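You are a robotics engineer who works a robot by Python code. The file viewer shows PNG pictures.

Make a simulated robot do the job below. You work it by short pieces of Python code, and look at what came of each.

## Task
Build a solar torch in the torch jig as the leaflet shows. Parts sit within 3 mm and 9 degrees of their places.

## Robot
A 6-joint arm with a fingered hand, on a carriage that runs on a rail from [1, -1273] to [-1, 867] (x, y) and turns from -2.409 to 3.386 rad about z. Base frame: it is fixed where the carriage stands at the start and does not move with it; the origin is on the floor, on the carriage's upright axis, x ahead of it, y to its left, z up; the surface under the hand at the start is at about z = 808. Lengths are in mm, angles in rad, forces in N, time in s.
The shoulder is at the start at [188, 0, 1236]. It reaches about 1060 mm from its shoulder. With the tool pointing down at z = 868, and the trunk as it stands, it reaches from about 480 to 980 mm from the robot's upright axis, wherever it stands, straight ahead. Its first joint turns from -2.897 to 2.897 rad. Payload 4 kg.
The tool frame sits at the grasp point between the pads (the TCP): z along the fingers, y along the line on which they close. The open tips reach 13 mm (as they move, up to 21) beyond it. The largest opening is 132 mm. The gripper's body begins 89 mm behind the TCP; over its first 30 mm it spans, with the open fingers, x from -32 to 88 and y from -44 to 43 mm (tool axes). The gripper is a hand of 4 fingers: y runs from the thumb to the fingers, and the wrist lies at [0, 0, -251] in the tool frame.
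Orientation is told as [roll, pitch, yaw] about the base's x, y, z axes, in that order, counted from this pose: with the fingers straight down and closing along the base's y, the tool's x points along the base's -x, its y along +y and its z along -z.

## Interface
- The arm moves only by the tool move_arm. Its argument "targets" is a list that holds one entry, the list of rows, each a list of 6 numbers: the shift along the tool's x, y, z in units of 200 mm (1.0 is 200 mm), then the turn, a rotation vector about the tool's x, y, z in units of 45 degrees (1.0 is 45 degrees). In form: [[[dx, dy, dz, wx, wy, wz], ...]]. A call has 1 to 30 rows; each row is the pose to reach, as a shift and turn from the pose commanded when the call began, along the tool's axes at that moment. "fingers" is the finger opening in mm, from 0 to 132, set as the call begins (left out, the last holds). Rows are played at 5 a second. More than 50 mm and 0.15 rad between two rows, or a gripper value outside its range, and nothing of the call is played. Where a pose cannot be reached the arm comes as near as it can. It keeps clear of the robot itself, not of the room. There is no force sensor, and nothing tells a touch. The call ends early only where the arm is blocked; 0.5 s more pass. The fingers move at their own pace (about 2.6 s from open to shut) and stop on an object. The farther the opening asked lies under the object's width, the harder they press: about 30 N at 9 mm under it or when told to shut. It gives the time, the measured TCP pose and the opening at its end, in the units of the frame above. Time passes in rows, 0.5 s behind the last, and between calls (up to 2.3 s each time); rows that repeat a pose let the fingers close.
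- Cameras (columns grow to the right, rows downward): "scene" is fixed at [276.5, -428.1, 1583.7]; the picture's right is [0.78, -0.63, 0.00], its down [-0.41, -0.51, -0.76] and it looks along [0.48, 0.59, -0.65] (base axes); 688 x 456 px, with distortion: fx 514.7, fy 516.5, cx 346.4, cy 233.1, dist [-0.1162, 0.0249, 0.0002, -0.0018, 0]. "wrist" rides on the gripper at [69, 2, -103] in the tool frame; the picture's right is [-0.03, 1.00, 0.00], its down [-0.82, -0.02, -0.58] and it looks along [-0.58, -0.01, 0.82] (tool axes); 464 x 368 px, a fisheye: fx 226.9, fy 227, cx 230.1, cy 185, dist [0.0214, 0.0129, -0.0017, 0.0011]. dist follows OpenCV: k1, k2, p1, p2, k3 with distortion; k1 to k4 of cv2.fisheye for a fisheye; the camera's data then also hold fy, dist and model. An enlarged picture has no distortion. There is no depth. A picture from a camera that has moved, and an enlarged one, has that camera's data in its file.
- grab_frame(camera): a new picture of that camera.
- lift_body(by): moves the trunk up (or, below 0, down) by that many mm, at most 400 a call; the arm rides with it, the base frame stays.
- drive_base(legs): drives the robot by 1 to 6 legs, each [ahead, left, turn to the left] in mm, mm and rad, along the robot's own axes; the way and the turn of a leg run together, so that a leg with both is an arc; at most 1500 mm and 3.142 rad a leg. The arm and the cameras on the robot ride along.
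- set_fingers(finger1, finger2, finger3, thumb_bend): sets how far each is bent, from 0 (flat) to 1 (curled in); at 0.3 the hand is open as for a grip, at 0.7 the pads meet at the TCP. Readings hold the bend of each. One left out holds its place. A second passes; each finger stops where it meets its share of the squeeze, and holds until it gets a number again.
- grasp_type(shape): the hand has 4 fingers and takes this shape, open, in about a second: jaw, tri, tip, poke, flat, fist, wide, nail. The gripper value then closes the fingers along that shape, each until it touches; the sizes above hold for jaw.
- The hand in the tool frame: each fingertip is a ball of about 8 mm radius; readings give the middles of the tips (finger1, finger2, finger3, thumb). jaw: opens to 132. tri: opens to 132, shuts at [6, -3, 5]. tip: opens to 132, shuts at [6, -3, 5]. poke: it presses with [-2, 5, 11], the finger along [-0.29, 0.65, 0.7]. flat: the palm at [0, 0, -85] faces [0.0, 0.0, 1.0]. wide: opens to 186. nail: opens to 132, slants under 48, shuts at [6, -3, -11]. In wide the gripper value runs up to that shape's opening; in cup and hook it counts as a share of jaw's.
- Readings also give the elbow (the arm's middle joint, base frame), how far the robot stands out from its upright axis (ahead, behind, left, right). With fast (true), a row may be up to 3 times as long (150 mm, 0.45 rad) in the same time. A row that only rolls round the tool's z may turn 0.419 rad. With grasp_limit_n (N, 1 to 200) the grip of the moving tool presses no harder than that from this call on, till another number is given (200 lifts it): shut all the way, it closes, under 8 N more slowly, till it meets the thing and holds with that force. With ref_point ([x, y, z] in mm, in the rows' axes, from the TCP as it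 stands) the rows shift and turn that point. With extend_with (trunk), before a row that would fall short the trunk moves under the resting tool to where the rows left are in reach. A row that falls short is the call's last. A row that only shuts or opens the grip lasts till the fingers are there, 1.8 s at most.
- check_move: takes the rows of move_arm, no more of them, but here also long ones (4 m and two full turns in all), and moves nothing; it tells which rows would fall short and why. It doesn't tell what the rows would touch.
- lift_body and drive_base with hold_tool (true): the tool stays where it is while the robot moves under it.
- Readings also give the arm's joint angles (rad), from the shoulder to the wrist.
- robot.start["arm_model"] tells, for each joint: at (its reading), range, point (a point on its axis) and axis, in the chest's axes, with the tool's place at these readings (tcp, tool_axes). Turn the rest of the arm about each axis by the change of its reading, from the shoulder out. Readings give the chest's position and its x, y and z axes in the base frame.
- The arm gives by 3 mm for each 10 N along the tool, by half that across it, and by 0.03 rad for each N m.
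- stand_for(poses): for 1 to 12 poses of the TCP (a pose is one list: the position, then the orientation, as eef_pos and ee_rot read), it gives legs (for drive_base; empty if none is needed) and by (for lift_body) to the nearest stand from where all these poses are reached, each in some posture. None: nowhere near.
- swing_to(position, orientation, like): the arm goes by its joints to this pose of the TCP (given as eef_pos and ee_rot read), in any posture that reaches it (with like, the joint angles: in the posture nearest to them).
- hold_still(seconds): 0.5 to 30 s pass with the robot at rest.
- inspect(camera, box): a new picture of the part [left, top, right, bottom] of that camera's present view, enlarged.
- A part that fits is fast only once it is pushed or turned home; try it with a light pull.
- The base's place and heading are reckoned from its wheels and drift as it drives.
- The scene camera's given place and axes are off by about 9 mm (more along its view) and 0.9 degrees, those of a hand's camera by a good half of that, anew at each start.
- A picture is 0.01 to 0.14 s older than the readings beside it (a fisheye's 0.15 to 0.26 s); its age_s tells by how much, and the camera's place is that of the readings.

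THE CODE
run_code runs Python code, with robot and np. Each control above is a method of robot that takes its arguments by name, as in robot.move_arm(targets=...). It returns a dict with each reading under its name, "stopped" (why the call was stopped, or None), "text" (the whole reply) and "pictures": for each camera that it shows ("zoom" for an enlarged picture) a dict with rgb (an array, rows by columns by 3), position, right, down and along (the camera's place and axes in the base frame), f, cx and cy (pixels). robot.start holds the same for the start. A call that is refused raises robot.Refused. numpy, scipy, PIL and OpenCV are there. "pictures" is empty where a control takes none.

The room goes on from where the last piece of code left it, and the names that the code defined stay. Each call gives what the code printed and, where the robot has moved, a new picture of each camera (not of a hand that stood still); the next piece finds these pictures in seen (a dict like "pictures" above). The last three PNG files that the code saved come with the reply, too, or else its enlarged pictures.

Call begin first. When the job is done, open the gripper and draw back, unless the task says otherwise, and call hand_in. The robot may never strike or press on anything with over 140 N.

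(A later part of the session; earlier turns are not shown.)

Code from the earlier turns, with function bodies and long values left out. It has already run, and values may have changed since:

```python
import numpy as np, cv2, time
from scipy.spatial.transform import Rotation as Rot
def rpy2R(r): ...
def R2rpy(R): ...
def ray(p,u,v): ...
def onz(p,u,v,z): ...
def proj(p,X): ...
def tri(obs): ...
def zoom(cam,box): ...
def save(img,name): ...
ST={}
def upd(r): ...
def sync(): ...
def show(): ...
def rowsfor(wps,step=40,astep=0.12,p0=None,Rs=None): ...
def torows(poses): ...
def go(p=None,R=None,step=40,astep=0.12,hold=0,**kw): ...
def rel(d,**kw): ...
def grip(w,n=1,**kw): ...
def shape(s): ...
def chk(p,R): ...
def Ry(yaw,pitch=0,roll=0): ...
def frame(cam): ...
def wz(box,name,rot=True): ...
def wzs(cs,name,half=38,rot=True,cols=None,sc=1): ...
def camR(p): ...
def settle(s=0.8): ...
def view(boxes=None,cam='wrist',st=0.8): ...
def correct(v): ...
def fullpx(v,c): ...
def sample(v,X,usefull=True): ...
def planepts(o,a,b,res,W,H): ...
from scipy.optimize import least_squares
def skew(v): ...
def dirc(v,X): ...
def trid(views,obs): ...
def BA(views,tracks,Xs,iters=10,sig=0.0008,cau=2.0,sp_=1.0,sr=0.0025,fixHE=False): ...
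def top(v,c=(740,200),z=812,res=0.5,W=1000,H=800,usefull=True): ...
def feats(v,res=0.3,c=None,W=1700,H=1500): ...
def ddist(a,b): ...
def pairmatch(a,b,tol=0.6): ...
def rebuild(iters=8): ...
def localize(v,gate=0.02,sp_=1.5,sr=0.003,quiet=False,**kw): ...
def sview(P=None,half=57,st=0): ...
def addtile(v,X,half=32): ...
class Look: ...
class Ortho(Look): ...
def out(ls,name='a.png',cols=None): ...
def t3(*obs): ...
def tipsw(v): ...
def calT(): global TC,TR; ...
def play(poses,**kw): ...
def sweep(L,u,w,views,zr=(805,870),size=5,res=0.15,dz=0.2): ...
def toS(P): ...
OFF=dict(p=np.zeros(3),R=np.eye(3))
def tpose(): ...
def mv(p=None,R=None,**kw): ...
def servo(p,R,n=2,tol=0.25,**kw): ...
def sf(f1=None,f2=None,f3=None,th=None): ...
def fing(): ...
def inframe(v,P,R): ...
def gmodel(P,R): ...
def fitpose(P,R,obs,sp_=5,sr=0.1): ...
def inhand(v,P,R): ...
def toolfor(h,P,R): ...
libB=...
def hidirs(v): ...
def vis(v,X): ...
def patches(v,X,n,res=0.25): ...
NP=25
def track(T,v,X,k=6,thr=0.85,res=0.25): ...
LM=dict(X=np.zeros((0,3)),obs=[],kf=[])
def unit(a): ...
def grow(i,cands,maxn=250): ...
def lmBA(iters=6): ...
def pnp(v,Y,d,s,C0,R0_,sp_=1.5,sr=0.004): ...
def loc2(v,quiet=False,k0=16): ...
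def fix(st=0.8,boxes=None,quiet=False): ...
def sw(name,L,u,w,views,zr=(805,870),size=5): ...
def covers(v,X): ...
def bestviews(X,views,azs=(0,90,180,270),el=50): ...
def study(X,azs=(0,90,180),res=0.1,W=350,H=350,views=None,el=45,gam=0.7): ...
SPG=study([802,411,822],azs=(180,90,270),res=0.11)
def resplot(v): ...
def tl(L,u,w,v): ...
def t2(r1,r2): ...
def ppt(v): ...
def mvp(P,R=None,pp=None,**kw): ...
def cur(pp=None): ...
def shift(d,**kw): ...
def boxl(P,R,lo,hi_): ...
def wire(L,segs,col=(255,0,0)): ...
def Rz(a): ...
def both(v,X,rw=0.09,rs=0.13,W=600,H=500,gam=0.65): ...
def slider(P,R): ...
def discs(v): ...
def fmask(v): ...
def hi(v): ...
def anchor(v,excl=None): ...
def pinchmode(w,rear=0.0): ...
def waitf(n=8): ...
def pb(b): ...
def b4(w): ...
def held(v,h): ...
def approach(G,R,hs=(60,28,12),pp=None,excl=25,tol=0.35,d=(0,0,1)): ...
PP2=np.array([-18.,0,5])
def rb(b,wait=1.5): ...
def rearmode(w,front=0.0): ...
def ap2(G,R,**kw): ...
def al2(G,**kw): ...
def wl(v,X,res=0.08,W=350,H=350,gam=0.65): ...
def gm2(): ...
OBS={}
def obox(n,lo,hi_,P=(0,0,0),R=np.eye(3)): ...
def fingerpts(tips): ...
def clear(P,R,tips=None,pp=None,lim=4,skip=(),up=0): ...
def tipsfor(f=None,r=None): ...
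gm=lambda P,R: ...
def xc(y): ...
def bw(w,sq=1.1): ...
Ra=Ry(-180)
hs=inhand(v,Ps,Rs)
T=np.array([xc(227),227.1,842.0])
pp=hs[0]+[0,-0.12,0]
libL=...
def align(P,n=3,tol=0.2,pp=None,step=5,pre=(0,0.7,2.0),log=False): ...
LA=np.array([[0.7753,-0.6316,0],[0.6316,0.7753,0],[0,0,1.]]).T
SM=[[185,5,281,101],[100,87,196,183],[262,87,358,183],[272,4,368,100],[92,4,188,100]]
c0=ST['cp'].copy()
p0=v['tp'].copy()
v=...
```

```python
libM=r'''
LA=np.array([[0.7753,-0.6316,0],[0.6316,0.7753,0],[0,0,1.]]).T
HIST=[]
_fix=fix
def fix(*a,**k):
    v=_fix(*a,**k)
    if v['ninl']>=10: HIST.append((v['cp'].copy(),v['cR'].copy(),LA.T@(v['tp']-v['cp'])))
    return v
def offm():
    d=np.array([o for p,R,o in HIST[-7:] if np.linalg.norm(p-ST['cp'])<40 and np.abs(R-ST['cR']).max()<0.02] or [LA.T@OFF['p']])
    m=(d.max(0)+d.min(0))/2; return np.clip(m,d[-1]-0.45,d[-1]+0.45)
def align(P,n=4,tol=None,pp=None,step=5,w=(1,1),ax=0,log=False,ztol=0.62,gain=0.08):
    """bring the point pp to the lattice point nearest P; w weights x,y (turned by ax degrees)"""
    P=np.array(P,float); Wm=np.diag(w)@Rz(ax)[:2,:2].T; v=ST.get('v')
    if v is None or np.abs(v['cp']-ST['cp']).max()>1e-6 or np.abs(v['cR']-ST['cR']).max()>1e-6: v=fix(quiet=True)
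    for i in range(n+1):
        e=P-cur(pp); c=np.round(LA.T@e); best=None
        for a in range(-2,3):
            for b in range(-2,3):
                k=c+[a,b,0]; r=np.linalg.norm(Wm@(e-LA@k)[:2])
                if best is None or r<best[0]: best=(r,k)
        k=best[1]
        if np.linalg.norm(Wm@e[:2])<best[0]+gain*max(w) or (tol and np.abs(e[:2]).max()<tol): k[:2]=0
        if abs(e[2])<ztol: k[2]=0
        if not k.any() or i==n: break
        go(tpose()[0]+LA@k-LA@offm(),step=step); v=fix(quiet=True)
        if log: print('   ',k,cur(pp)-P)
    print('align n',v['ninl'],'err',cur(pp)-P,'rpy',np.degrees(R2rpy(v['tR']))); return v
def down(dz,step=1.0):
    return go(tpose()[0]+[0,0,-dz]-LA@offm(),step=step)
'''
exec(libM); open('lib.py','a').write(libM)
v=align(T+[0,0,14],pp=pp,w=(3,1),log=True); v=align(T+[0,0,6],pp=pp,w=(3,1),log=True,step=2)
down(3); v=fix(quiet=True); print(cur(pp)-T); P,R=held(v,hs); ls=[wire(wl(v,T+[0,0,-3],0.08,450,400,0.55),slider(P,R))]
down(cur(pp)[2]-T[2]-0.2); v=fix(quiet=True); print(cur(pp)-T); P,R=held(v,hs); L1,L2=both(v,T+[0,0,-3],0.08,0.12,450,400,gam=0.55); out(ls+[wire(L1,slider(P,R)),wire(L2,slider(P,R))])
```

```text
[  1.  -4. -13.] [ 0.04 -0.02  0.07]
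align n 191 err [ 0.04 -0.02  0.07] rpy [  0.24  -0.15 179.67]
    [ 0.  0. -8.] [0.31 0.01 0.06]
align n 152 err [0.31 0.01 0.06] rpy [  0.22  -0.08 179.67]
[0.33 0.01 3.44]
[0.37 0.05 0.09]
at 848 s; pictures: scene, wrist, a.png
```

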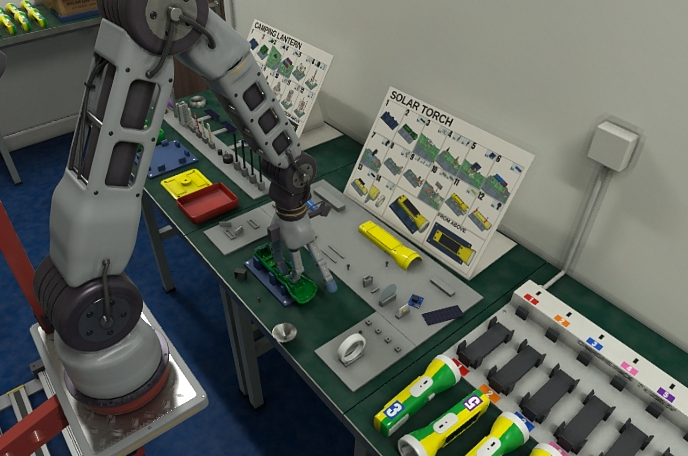

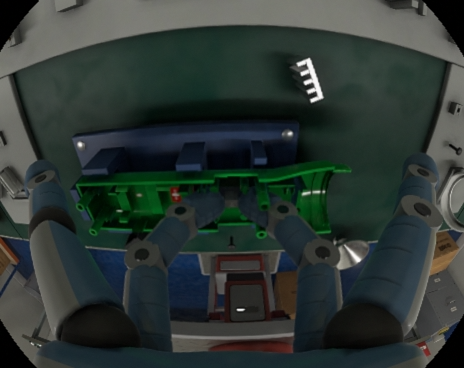

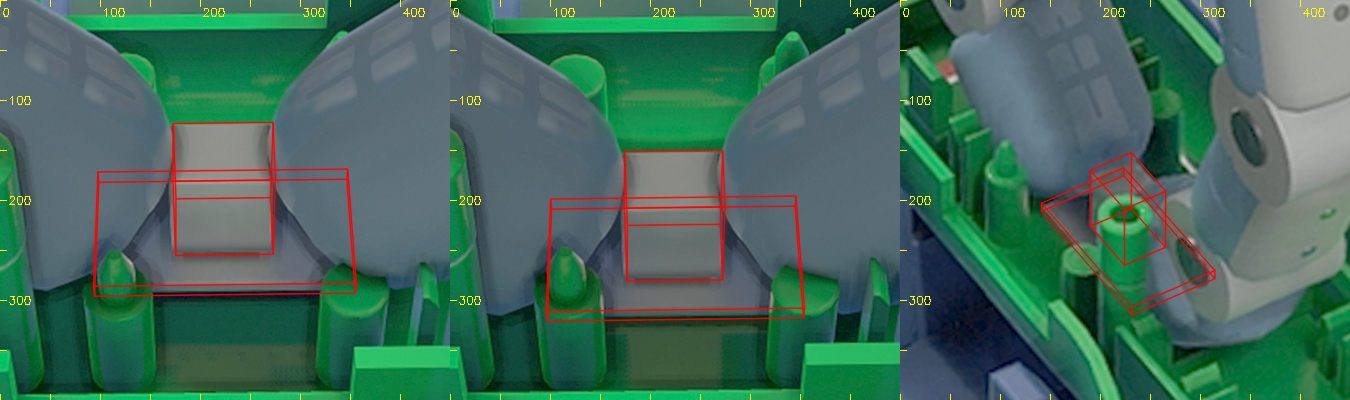

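```python
rb(0.668,2.5); shift([0,0,8],step=2); shift([0,0,45],step=6); shift([-70,0,0]); v=fix()
L1,L2=both(v,T+[0,0,-5],0.08,0.1,600,450,gam=0.6); out([wire(L1,slider(T,Rz(0))),wire(L2,slider(T,Rz(0)))])
```

```text
tips [[18.4, 103.8, -12.5], [-17.7, 15.5, 5.2], [-17.7, -13.7, 5.6], [17.1, -103.8, -13.5]] bend [0.0, 0.66, 0.66, 0.17] open 192.9
loc 105/430 med 0.00132 sd 0.05 tool [618.31 226.71 898.03] [  0.28  -0.22 179.67] -cmd [-0.88  0.74 -0.46]
at 856 s; pictures: scene, wrist, a.png
```

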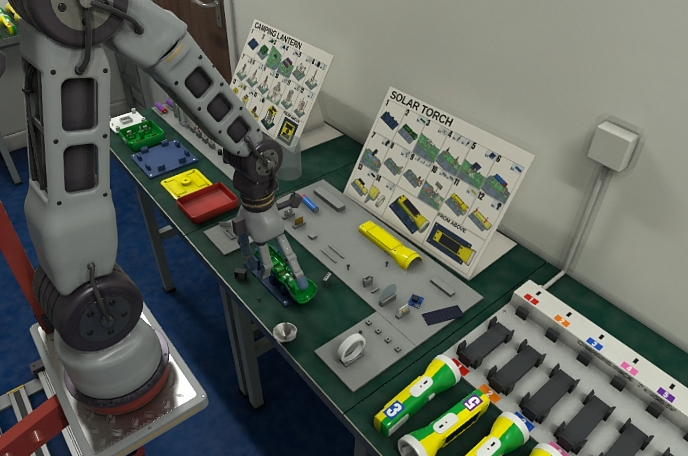

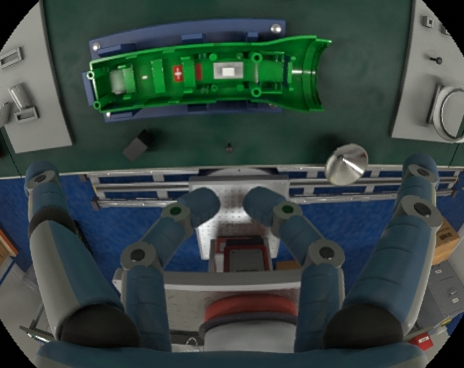

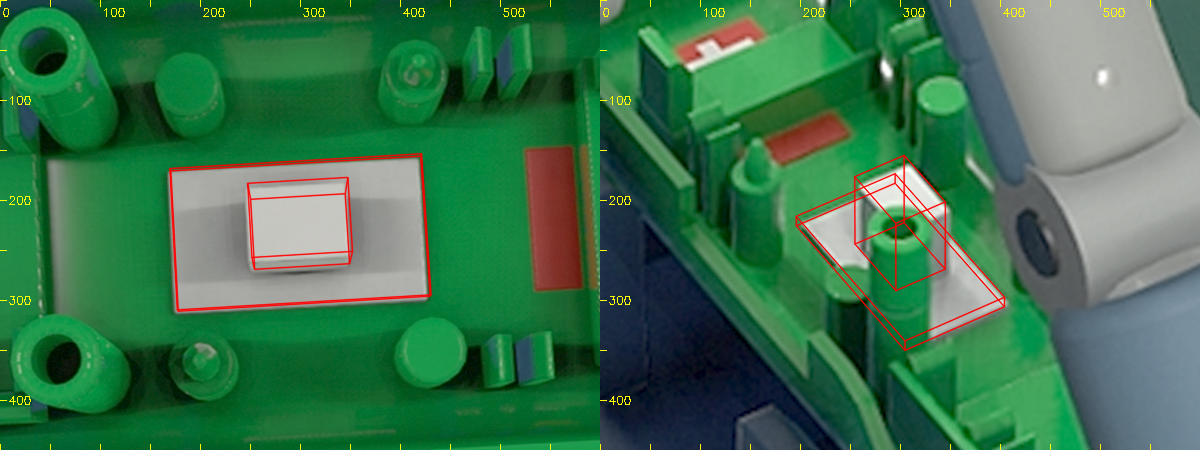

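```python
obox('sh_slider',(666,223,830),(672,231,842))
Pb=np.array([803.12,374.8,834.2]); G=Pb+[0,0,-4]
def plate(P,R,h=23.4,t=0.5,w=11.7): return boxl(P,R,(-w,-t,-h),(w,t,0))
print('spring centre',SPG[3].on(183,122,414.7,1),SPG[3].on(184,110,417.8,1))
clear(G,Ra,tipsfor(None,8),PP2); clear([669,243.8,851],Ra,tipsfor(None,6),PP2,lim=2)
rb(0.675); mvp([740,300,905],Ra,pp=PP2); v=ap2(G,Ra,hs=(65,30,14)); L1,L2=both(v,Pb+[0,0,-6],0.09,0.12,500,450); out([wire(L1,plate(Pb,Rz(0))),wire(L2,plate(Pb,Rz(0)))])
```

```text
spring centre [803.06 414.7  826.79] [803.29 417.8  824.55]
clear: ['brass-f2tip 3.4']
clear: ['sh_slider-f2tip 1.2']
tips [[18.4, 103.8, -12.5], [-18.3, 13.3, 6.1], [-18.1, -13.2, 5.8], [17.5, -105.3, -13.9]] bend [0.0, 0.67, 0.67, 0.17] open 193.0
align n 33 err [-0.21  0.2   0.55] rpy [  -0.3     0.25 -179.8 ]
align n 34 err [-0.47  0.13  0.41] rpy [  -0.36    0.25 -179.8 ]
at 865 s; pictures: scene, wrist, a.png
```

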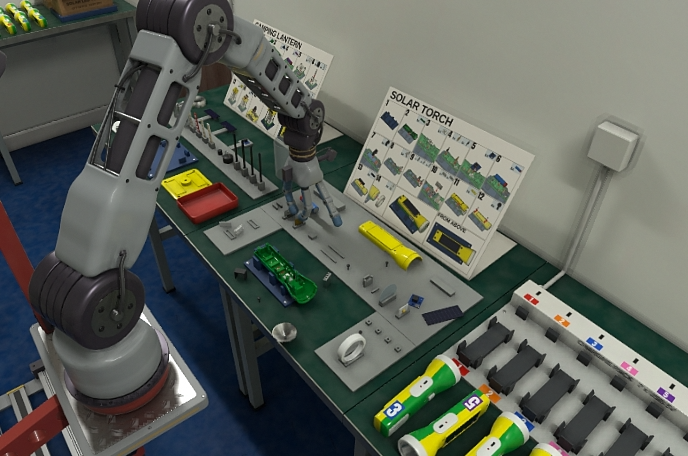

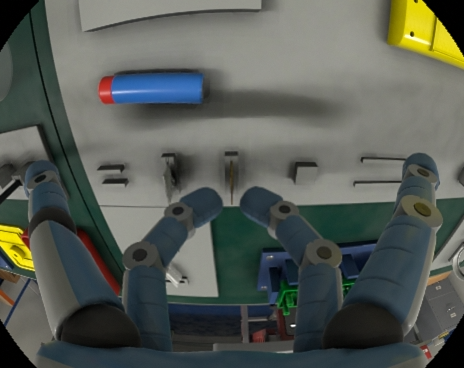

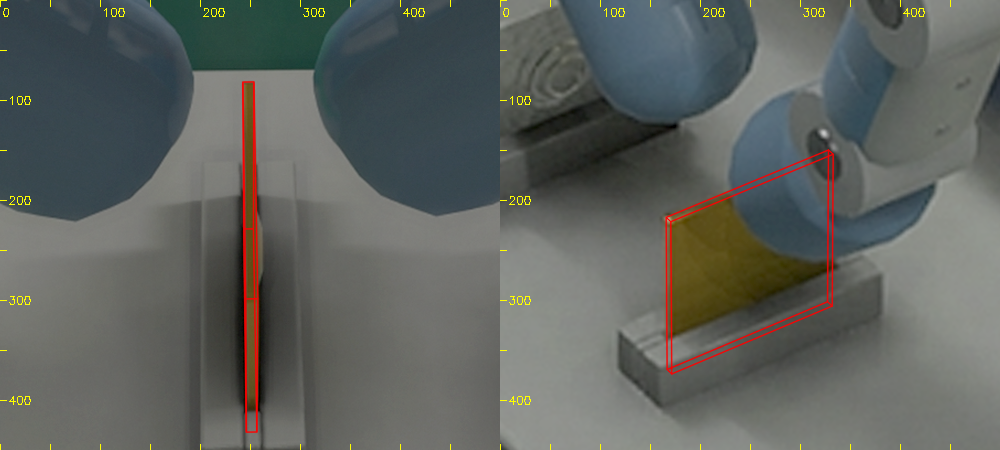

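```python
v=al2(G,w=(1,3),step=3); rb(0.692,2); rb(0.703,2); v=fix(); hb=inhand(v,Pb,Rz(0)); ls=[wire(wl(v,Pb+[0,0,-8],0.09,350,450),plate(Pb,Rz(0),24.5))]
shift([0,0,12],step=1.5); shift([0,0,25],step=5); v=fix(); fing(); P,R=held(v,hb); L1,L2=both(v,P+[0,0,-10],0.09,0.1,450,450); out(ls+[wire(L1,plate(P,R,24.5)),wire(L2,plate(P,R,24.5))])
```

```text
align n 23 err [-0.24  0.16 -0.05] rpy [  -0.41    0.25 -179.82]
tips [[18.4, 103.8, -12.5], [-18.0, 10.5, 4.7], [-18.2, -10.5, 6.0], [17.5, -105.3, -13.9]] bend [0.0, 0.69, 0.69, 0.18] open 193.0
tips [[18.4, 103.8, -12.5], [-18.0, 8.1, 5.0], [-17.5, -8.1, 6.4], [17.5, -105.3, -13.9]] bend [0.0, 0.7, 0.7, 0.18] open 193.0
loc 28/107 med 0.00083 sd 0.06 tool [820.77 375.12 835.09] [  -0.24    0.25 -179.79] -cmd [-2.37 -0.42 -1.02]
loc 64/231 med 0.00028 sd 0.04 tool [819.77 374.75 871.82] [  -0.29    0.26 -179.8 ] -cmd [-3.37 -0.79 -1.29]
tips [[18.4, 103.8, -12.5], [-18.0, 8.1, 5.0], [-17.5, -8.1, 6.4], [17.5, -105.3, -13.9]] bend [0.0, 0.7, 0.7, 0.18] open 193.0
at 878 s; pictures: scene, wrist, a.png
```

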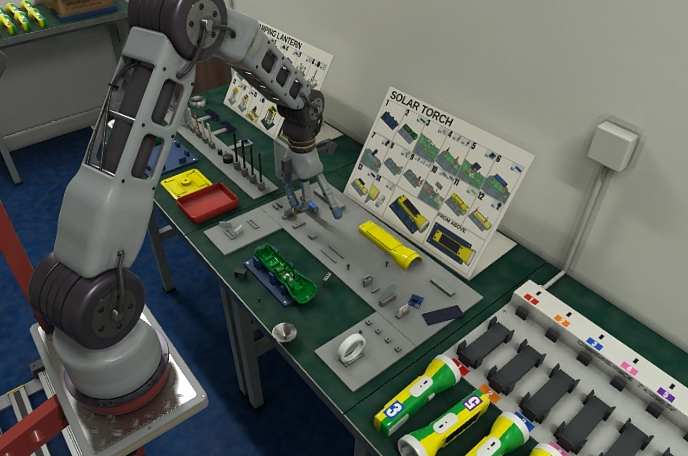

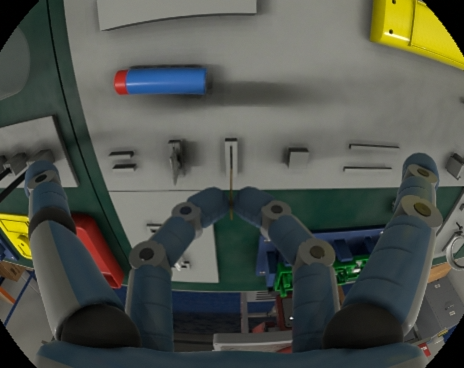

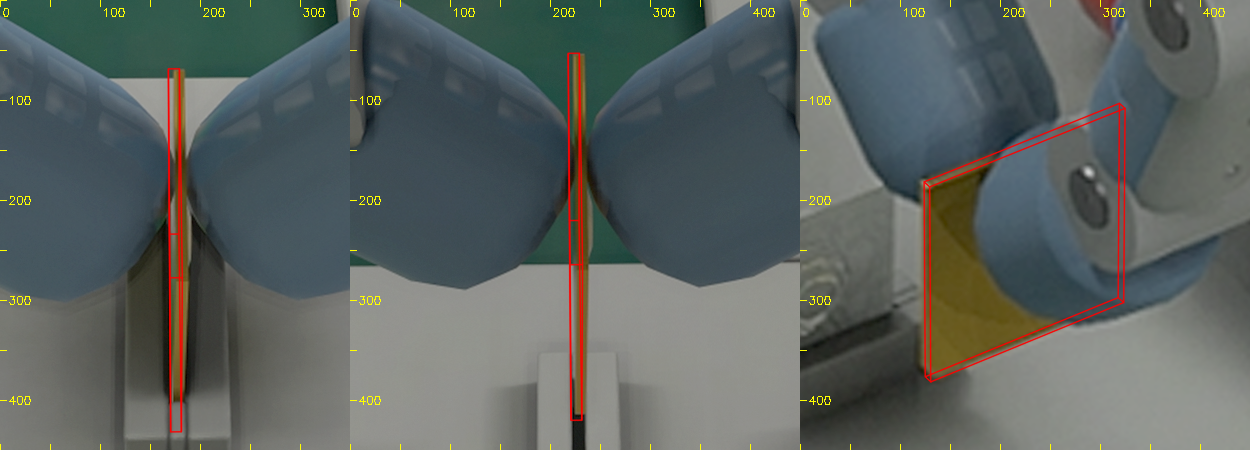

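```python
P,R=fitpose(P,R,[(L1,(-11.7,0,0),(229,53)),(L1,(11.7,0,0),(232,265)),(L1,(11.7,0,-23.8),(229.5,414)),(L2,(-11.7,0,0),(123,181)),(L2,(-11.7,0,-23.8),(123,372))],sp_=1,sr=0.02); hb=inhand(v,P,R); print(hb)
ppb=hb[0]+hb[1]@[0,0,-23.8]; T=np.array([xc(244),243.7,831.2])
shift([0,0,35],step=10); mvp(T+[0,0,55],Ra,pp=ppb,step=15); v=fix(); anchor(v); v=align(T+[0,0,30],pp=ppb,n=1); anchor(v); v=align(T+[0,0,16],pp=ppb,w=(1,4),step=3); anchor(v)
P,R=held(v,hb); print(Rot.from_matrix(R).as_euler('xyz',degrees=True)); L1,L2=both(v,T+[0,0,14],0.07,0.11,600,600,gam=0.55); sl=boxl(T,Rz(0),(-13.5,-0.65,0),(13.5,0.65,13.2)); out([wire(L1,plate(P,R,23.8)),wire(L2,plate(P,R,23.8))]); print(L1.px([T+[13.5,0,13.2],T+[-13.5,0,13.2]]))
```

```text
fit [-0.04  0.51 -0.09] [-0.34  0.54 -0.11] res [ 0.2 -0.8 -0.1  0.2  0.1  0.4  0.1  0.2  0.1  0.1]
(array([-17.7 ,  -0.25,   0.9 ]), array([[ 1.  ,  0.01,  0.01],
       [ 0.01, -1.  , -0.01],
       [ 0.01,  0.01, -1.  ]]))
loc 296/623 med 0.00055 sd 0.03 tool [688.7  245.7  910.63] [   0.08   -0.07 -179.81] -cmd [-1.8   1.22 -1.56]
align n 263 err [0.49 0.26 0.04] rpy [   0.07   -0.04 -179.81]
align n 223 err [-0.84  0.08 -0.27] rpy [   0.06    0.01 -179.81]
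[-0.64  0.78 -0.14]
[[300.4  473.39]
 [298.69 153.83]]
at 890 s; pictures: scene, wrist, a.png
```

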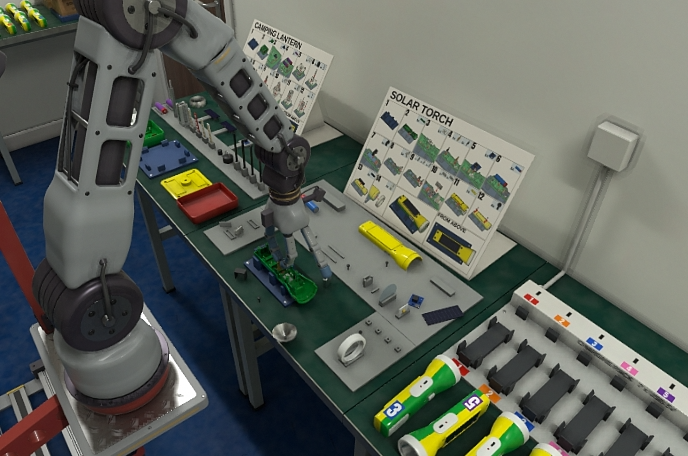

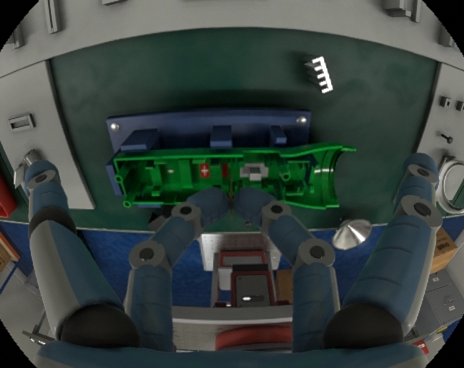

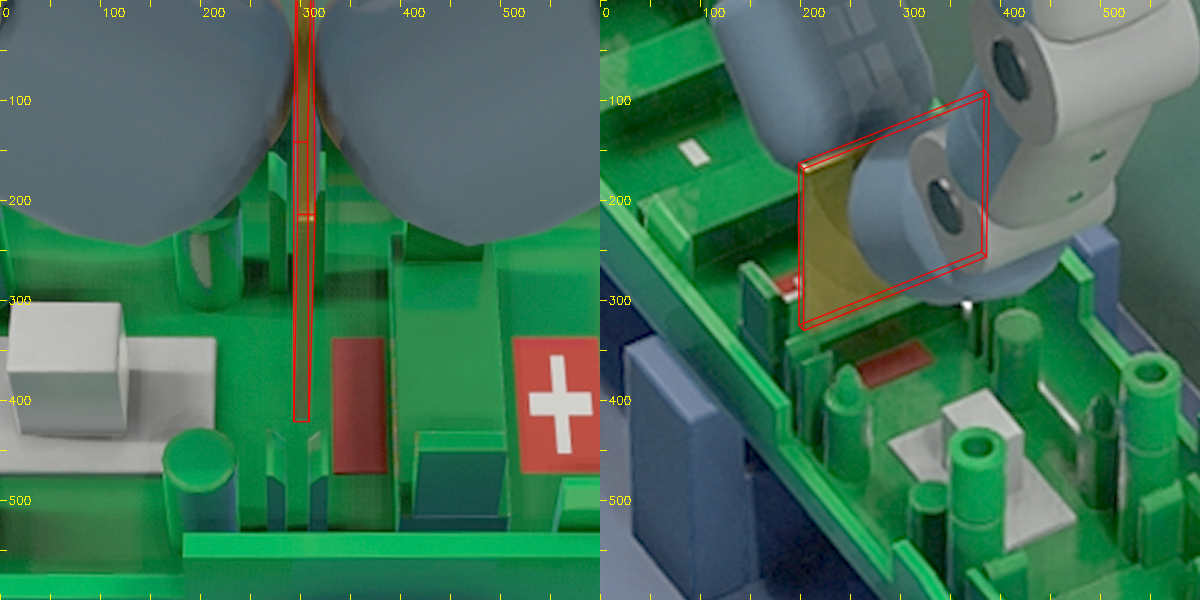

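```python
T=np.array([xc(244),243.48,831.2]); v=align(T+[0,0,15],pp=ppb,w=(1,2),step=3)
down(7); v=fix(quiet=True); print(cur(ppb)-T); P,R=held(v,hb); ls=[wire(wl(v,T+[0,0,14],0.08,350,500,0.55),plate(P,R,23.8))]
down(cur(ppb)[2]-T[2]-0.3); v=fix(quiet=True); print(cur(ppb)-T); P,R=held(v,hb); L1,L2=both(v,T+[0,0,14],0.08,0.11,450,500,gam=0.55); out(ls+[wire(L1,plate(P,R,23.8)),wire(L2,plate(P,R,23.8))])
```

```text
align n 274 err [-0.1  -0.35 -0.29] rpy [   0.06    0.04 -179.81]
[ 0.21 -0.34  7.86]
[-0.02 -0.39  0.54]
at 897 s; pictures: scene, wrist, a.png
```

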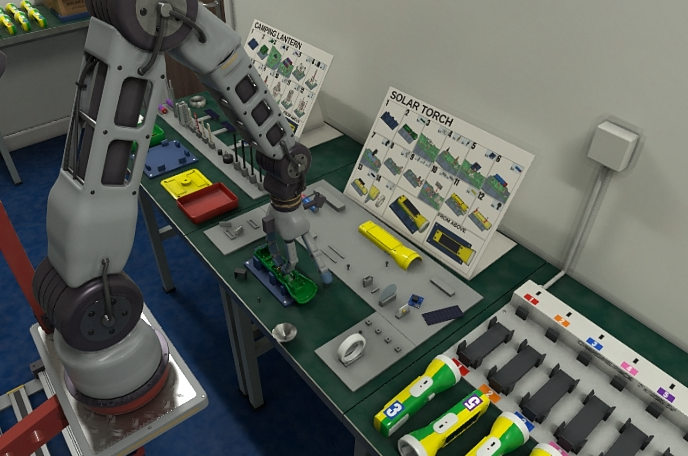

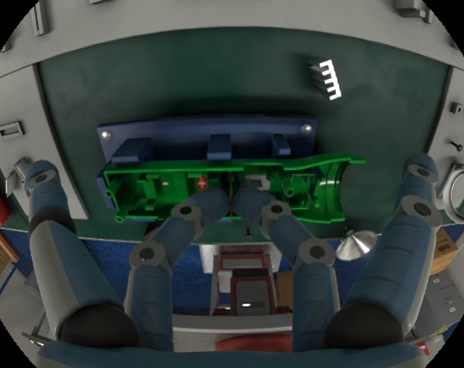

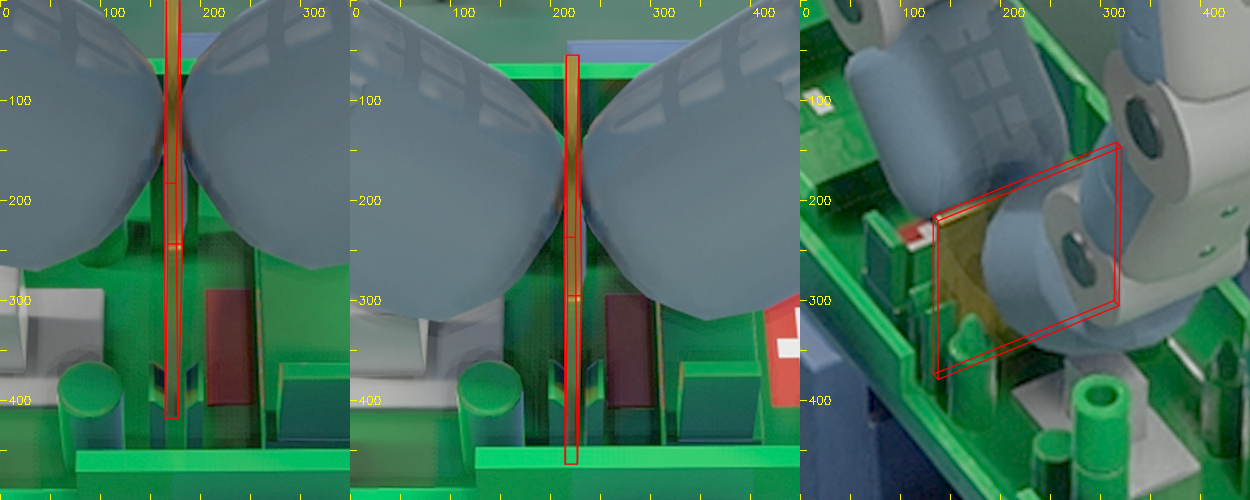

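```python
libN=r'''
def press(X,F=8,fi=1,R=None,hover=6,pad=1.7,quiet=False):
    """press straight down on the point X with fingertip fi"""
    pp=np.array(ST['r']['fingertips'][fi],float); pp[0]=18*np.sign(pp[0]); X=np.array(X,float)
    v=align(X+[0,0,8+hover],pp=pp,n=2,tol=0.5,step=4); c=ST['cp'].copy(); o=dict(OFF); n=len(HIST)
    down(cur(pp)[2]-X[2]-8+pad+0.3*F,step=1.5); v=fix(quiet=True); z=cur(pp)[2]; d=v['tp'][2]-v['cp'][2]-o['p'][2]; print('pressed: top at %.1f, give %.1f mm'%(z-8+pad,d))
    go(c,step=2); OFF.update(o); del HIST[n:]; return v
'''
exec(libN); open('lib.py','a').write(libN)
Gb=cur(PP2); rb(0.685,2.5); shift([0,0,20],step=3); Pb=T+[0,0,23.8]
v=press(Pb,10); v=al2(Gb+[0,0.3,18],n=1); v=al2(Gb+[0,0.3,-0.5],n=2,step=3,w=(1,3)); rb(0.694,2); rb(0.703,2); v=fix(quiet=True); ls=list(both(v,T+[0,0,14],0.12,0.2,450,400,gam=0.55))
shift([0,0,3],step=1); v=fix(); ls+=list(both(v,T+[0,0,14],0.12,0.2,450,400,gam=0.55)); out([wire(l,plate(Pb,Rz(0),23.8)).dots(gm2()) for l in ls],cols=2)
```

```text
tips [[18.4, 103.8, -12.5], [-17.3, 11.4, 6.3], [-17.4, -10.8, 6.3], [17.9, -103.8, -13.4]] bend [0.0, 0.68, 0.68, 0.18] open 192.9
align n 234 err [-0.37  0.38  0.34] rpy [  0.1   -0.01 179.7 ]
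pressed: top at 852.4, give 0.4 mm
align n 201 err [0.12 0.4  0.27] rpy [  0.1    0.01 179.7 ]
align n 126 err [-0.18  0.32 -0.29] rpy [  0.11   0.06 179.71]
tips [[18.4, 103.8, -12.5], [-17.8, 9.5, 4.7], [-18.0, -9.1, 6.6], [18.0, -105.5, -14.0]] bend [0.0, 0.69, 0.69, 0.18] open 193.0
tips [[18.4, 103.8, -12.5], [-17.8, 9.5, 4.7], [-17.4, -7.8, 5.9], [18.0, -105.5, -14.0]] bend [0.0, 0.7, 0.7, 0.18] open 193.0
loc 158/371 med 0.00077 sd 0.02 tool [687.11 243.94 858.77] [  0.1    0.04 179.7 ] -cmd [-1.93  0.82 -0.8 ]
at 923 s; pictures: scene, wrist, a.png
```

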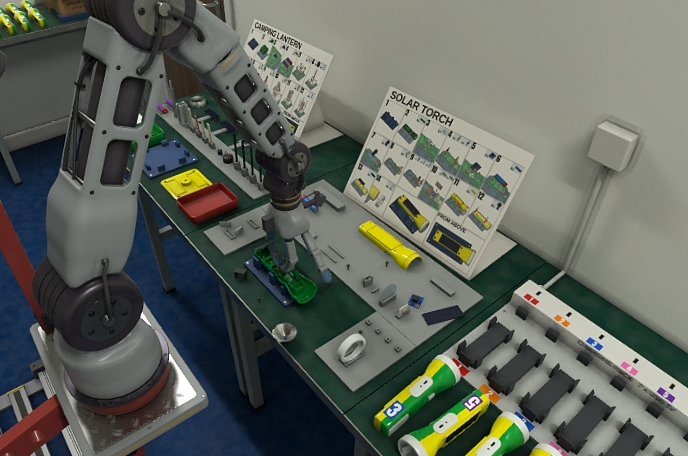

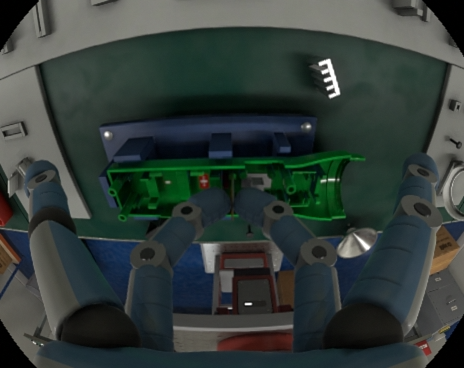

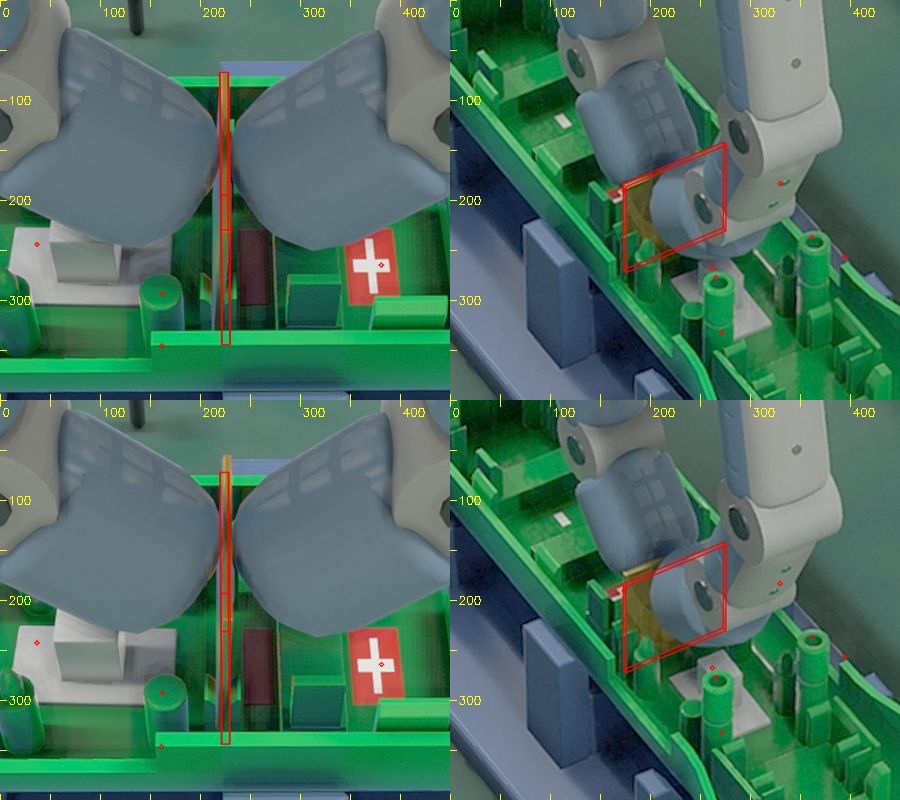

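```python
shift([0,0,-3],step=1); rb(0.685,2.5); shift([0,0,20],step=3); shift([0,0,25],step=8)
X=LM['X']; LM['sh']=(np.abs(X[:,0]-669.3)<np.where(X[:,1]<200,29,21.2))&(X[:,1]>155)&(X[:,1]<326.5)&(X[:,2]>815); print(LM['sh'].sum())
LM['off']=np.zeros(len(X),bool)
src=libB[libB.index('def loc2'):].replace("idx=np.where(vis(v,X))[0]","idx=np.where(vis(v,X)&~LM['sh']&~LM['off'])[0]")
libO=src+r'''
SH=dict(d=np.zeros(3),a=0.0)
def sh(P):
    """shell-frame point (as first surveyed) -> present place"""
    c=np.array([669.3,245,840]); return (np.array(P,float)-c)@Rz(SH['a']).T+c+SH['d']
def shellfix(v,k=14):
    K=LM['kf']; X0=LM['X']; X=sh(X0); idx=[a for a in np.where(vis(v,X)&LM['sh'])[0] if any(j<15 for j in LM['obs'][a])]; idx=np.array(idx); ref=[]
    for a in idx:
        js=np.array([j for j in LM['obs'][a] if j<15]); ref.append(js[(unit(X0[a]-np.array([K[j]['C'] for j in js]))@unit(X[a]-v['C'])).argmax()])
    ref=np.array(ref); T=np.zeros((len(idx),NP,NP,3),np.uint8)
    for j in set(ref.tolist()):
        m=ref==j; dw=np.array([LM['obs'][a][j] for a in idx[m]])@K[j]['Rc'].T; T[m]=patches(K[j],K[j]['C']+dw*((X0[idx[m],2]-K[j]['C'][2])/dw[:,2])[:,None],NP)
    ok,Y=track(T,v,X[idx],k=k,thr=0.8); v.pop('hi',None)
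    if ok.sum()<6: print('shell: too few',ok.sum()); return
    A=X0[idx[ok]]-[669.3,245,840]; D=(Y[ok]-X0[idx[ok]])[:,:2]
    f=lambda x:(np.stack([x[0]-A[:,1]*x[2]/57.3,x[1]+A[:,0]*x[2]/57.3],1)-D).ravel()
    o=least_squares(f,[*np.median(D,0),0],loss='cauchy',f_scale=0.12); SH['d']=np.array([o.x[0],o.x[1],0]); SH['a']=o.x[2]
    print('shell n',ok.sum(),'shift',SH['d'][:2],'yaw %.2f'%SH['a'],'med %.2f'%np.median(np.abs(o.fun)))
def xc(y): return 669.0+0.0058*(y-210)
def SP_(x,y,z): return sh([xc(y)+x,y,z])
def SR(): return Rz(SH['a']-0.33)
def gm2(): return [SP_(*q) for q in ([-10.93,209.8,857.4],[10.93,209.8,857.4],[-10.93,319.45,857.4],[10.93,319.45,857.4],[25.95,157.7,845.6],[-25.95,157.7,845.6],[20.3,211.94,845.5],[20.3,236.37,845.5],[-20.3,211.94,845.5],[-20.3,236.37,845.5])]
'''
exec(libO); open('lib.py','a').write(libO)
mv([620,240,890],Ra); v=fix(); shellfix(v); Pb=SP_(0,243.8,855.0)
L1,L2=both(v,SP_(0,230,845),0.11,0.12,700,500,gam=0.55); out([wire(l,plate(Pb,SR(),23.8)).dots(gm2()) for l in (L1,L2)])
```

```text
tips [[18.4, 103.8, -12.5], [-17.0, 12.1, 4.9], [-17.8, -11.5, 6.8], [17.9, -104.1, -13.5]] bend [0.0, 0.68, 0.68, 0.18] open 192.9
132
loc 120/290 med 0.00058 sd 0.04 tool [620.64 240.46 890.17] [   0.1    -0.12 -179.79] -cmd [-1.29  1.28 -0.64]
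shell n 63 shift [ 0.01 -0.81] yaw 0.00 med 0.05
at 932 s; pictures: scene, wrist, a.png
```

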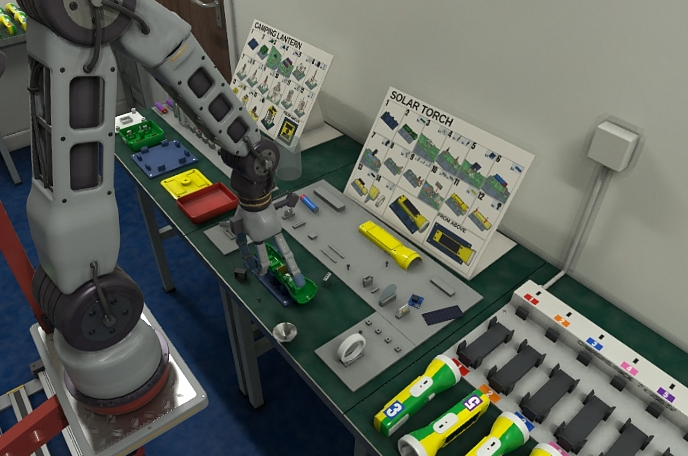

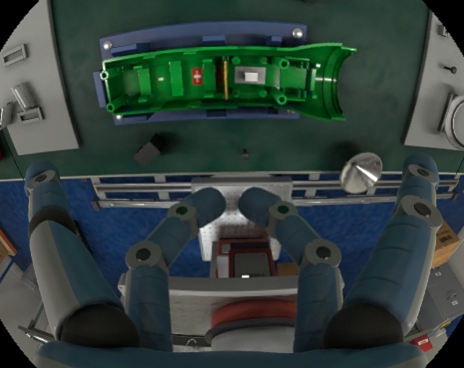

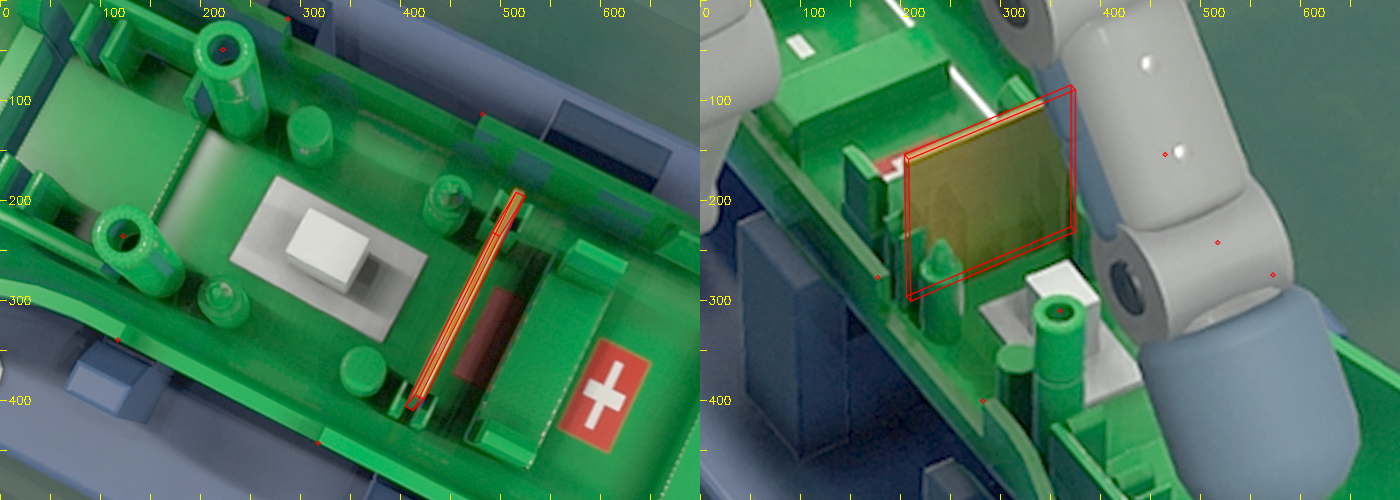

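```python
OBS.pop('brass'); obox('sh_brass',(657.5,242.5,831),(681,243.6,855))
Pc=np.array([803.1,418.29,834.15]); G=Pc+[0,0,-3.2]; clear(G,Ra,tipsfor(None,12),PP2)
rb(0.668); mvp([740,330,905],Ra,pp=PP2); v=ap2(G,Ra,hs=(65,30,14)); ls=[wire(wl(v,Pc+[0,0,-8],0.09,350,450),plate(Pc,Rz(0),23.8))]; s=sview([Pc]); ls.append(wire(Look(s,Pc+[0,0,-8],0.11,450,450),plate(Pc,Rz(0),23.8))); out(ls)
```

```text
clear: ['spring-f2tip 2.7']
tips [[18.4, 103.8, -12.5], [-18.1, 14.1, 4.9], [-17.3, -15.4, 5.5], [17.9, -104.1, -13.5]] bend [0.0, 0.66, 0.66, 0.17] open 192.9
align n 26 err [ 0.35 -0.41  0.8 ] rpy [   0.02   -0.01 -179.77]
align n 38 err [-0.11  0.3  -0.04] rpy [   0.05   -0.03 -179.76]
at 943 s; pictures: scene, wrist, a.png
```

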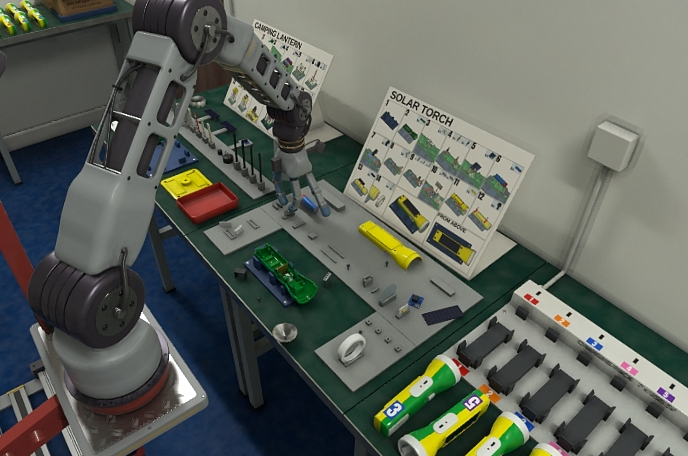

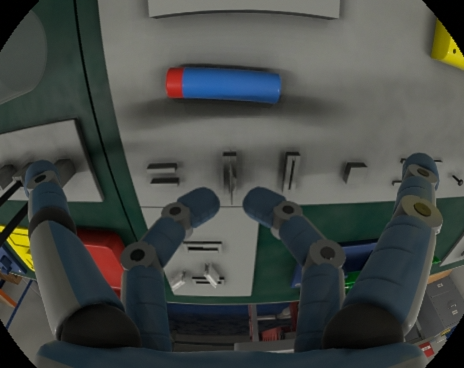

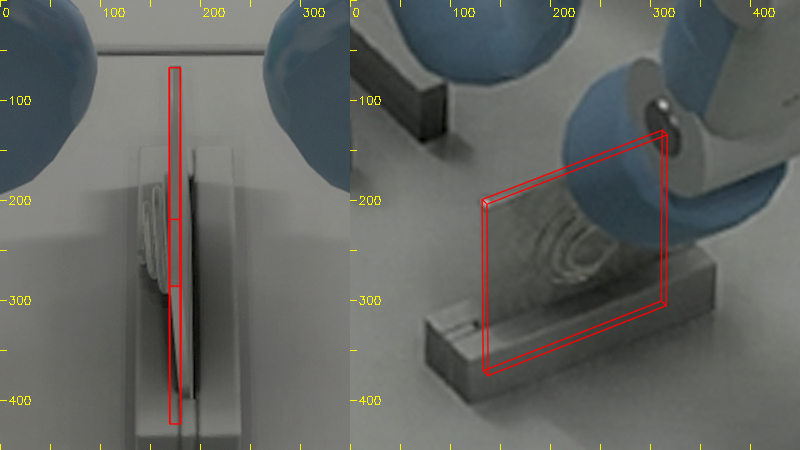

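```python
v=ST['v']; L=Ortho(v,[840,540,830],0.5,400,400); s=sview([[840,540,840]],half=70); D=Look(s,[840,540,840],0.4,600,400).ball(tipsw(v),8); print(tipsw(v)); out([L,D])
```

```text
[[839.83 314.96 862.49]
 [802.95 404.49 845.03]
 [803.63 433.99 844.4 ]
 [838.47 522.85 863.3 ]]
at 943 s; pictures: a.png
```

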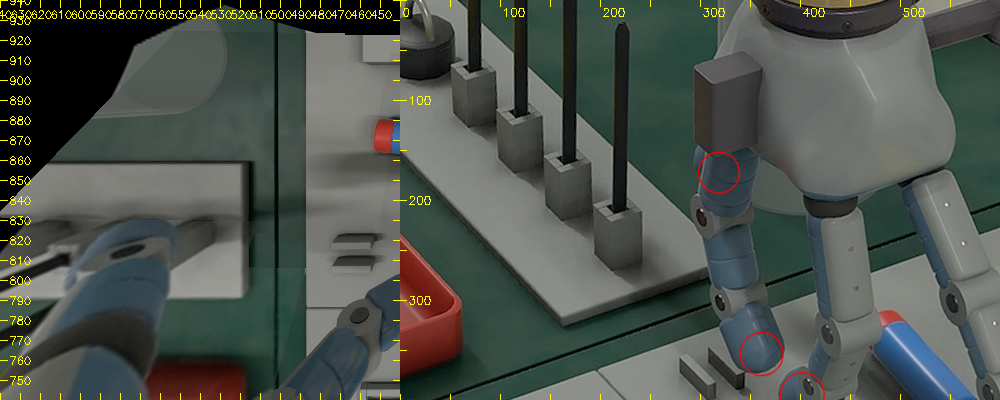

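```python
rod=D.on(219,253,809.5); print(rod,D.on(221,25,rod[0],0)); obox('rods',(rod[0]-10,rod[1]-10,803),(rod[0]+10,rod[1]+200,920)); obox('cup',(875,528,803),(945,600,890)); obox('redtray',(620,515,803),(765,640,830))
G=Pc+[0,0.35,-3.3]; clear(G,Ra,tipsfor(None,12),PP2,lim=30)
if rod[1]>545:
    v=al2(G,w=(1,3),step=3); rb(0.685,2); rb(0.695,2); rb(0.703,2); v=fix(); hb=inhand(v,Pc,Rz(0))
    shift([0,0.4,12],step=1.5); shift([0,0,25],step=5); v=fix(); fing(); P,R=held(v,hb); L1,L2=both(v,P+[0,0,-10],0.09,0.1,450,450); out([wire(L1,plate(P,R,23.8)),wire(L2,plate(P,R,23.8))])
```

```text
[815.17 562.28 809.5 ] [815.17 557.77 919.68]
clear: ['table-f2tip 19.5', 'tray-f2tip 13.4', 'hold_br-f2tip 19.9', 'spring-f2tip 2.4', 'hold_sp-f2tip 8.7', 'hold_x-f3tip 16.2', 'rods-thtip 24.7', 'cup-thtip 28.3']
align n 26 err [-0.16  0.09 -0.46] rpy [   0.06   -0.05 -179.76]
tips [[18.4, 103.8, -12.5], [-18.4, 12.4, 5.2], [-17.8, -11.5, 5.1], [17.6, -105.1, -13.6]] bend [0.0, 0.68, 0.68, 0.18] open 193.0
tips [[18.4, 103.8, -12.5], [-17.7, 10.2, 5.1], [-18.3, -9.6, 4.8], [17.6, -105.1, -13.6]] bend [0.0, 0.69, 0.69, 0.18] open 193.0
tips [[18.4, 103.8, -12.5], [-17.8, 8.1, 5.1], [-18.3, -8.1, 5.5], [17.6, -105.1, -13.6]] bend [0.0, 0.7, 0.7, 0.18] open 193.0
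loc 26/88 med 0.00025 sd 0.05 tool [820.95 418.82 835.4 ] [   0.06   -0.05 -179.76] -cmd [-2.72 -1.08 -1.39]
loc 50/212 med 0.00022 sd 0.06 tool [820.06 419.26 871.71] [   0.03   -0.01 -179.77] -cmd [-3.62 -1.05 -2.08]
tips [[18.4, 103.8, -12.5], [-17.8, 8.1, 5.1], [-18.3, -8.1, 5.5], [17.6, -105.1, -13.6]] bend [0.0, 0.7, 0.7, 0.18] open 193.0
at 959 s; pictures: scene, wrist, a.png
```

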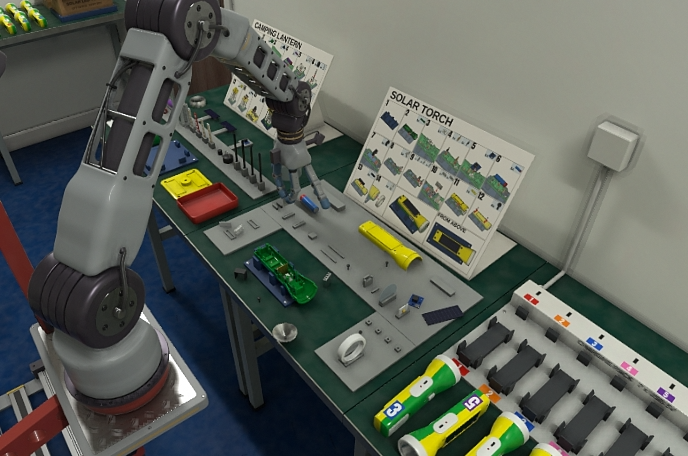

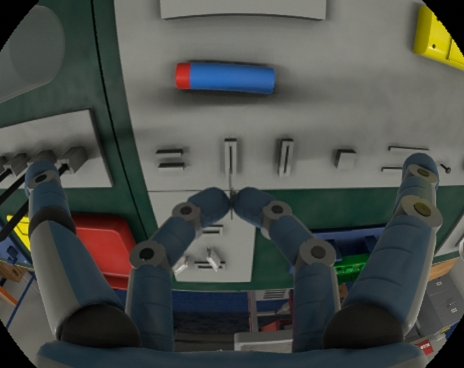

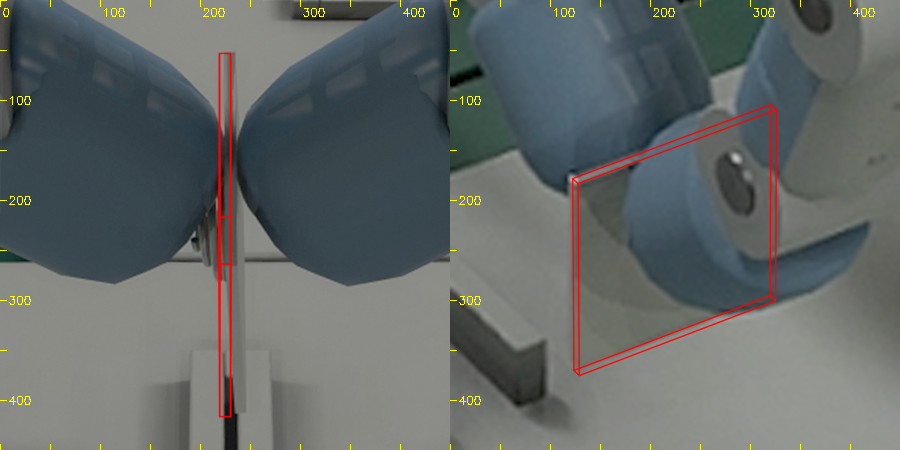

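```python
P,R=fitpose(P,R,[(L1,(-11.7,0,0),(229.5,53)),(L1,(11.7,0,0),(232,265)),(L1,(11.7,0,-23.8),(240,412)),(L2,(-11.7,0,0),(122,178))],sp_=1,sr=0.05); hb=inhand(v,P,R)
ppb=hb[0]+hb[1]@[0,0,-23.8]; T=SP_(0,313.82,831.2); Rt=toolfor(hb,T,SR())[1]; print(np.degrees(R2rpy(Rt)))
shift([0,0,40],step=10); mvp(T+[0,0,55],Rt,pp=ppb,step=15); v=fix(); anchor(v); shellfix(v); T=SP_(0,313.82,831.2); v=align(T+[0,0,30],pp=ppb,n=1); anchor(v); v=align(T+[0,0,16],pp=ppb,w=(1,2),step=3); anchor(v)
P,R=held(v,hb); print(Rot.from_matrix(R).as_euler('xyz',degrees=True)); L1,L2=both(v,T+[0,0,14],0.07,0.11,600,600,gam=0.55); out([wire(L1,plate(P,R,23.8)),wire(L2,plate(P,R,23.8))]); print(L1.px([T+[13.5,0,13.2],T+[-13.5,0,13.2]]))
```

```text
fit [-0.1   0.52 -0.18] [1.96 1.16 0.4 ] res [-0.1 -1.4  0.   0.5 -0.   1.  -0.3  0.2]
[  2.03   1.11 179.53]
loc 223/456 med 0.00051 sd 0.04 tool [690.39 314.45 911.82] [  1.87   1.2  179.17] -cmd [-0.75  0.56 -2.04]
shell n 23 shift [ 0.06 -0.76] yaw -0.03 med 0.03
align n 181 err [-1.33  0.18  0.53] rpy [  1.86   1.23 179.17]
align n 161 err [ 0.03  0.36 -0.32] rpy [  1.85   1.24 179.17]
[ 0.18 -0.14 -0.69]
[[296.09 474.73]
 [302.6  151.86]]
at 969 s; pictures: scene, wrist, a.png
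```

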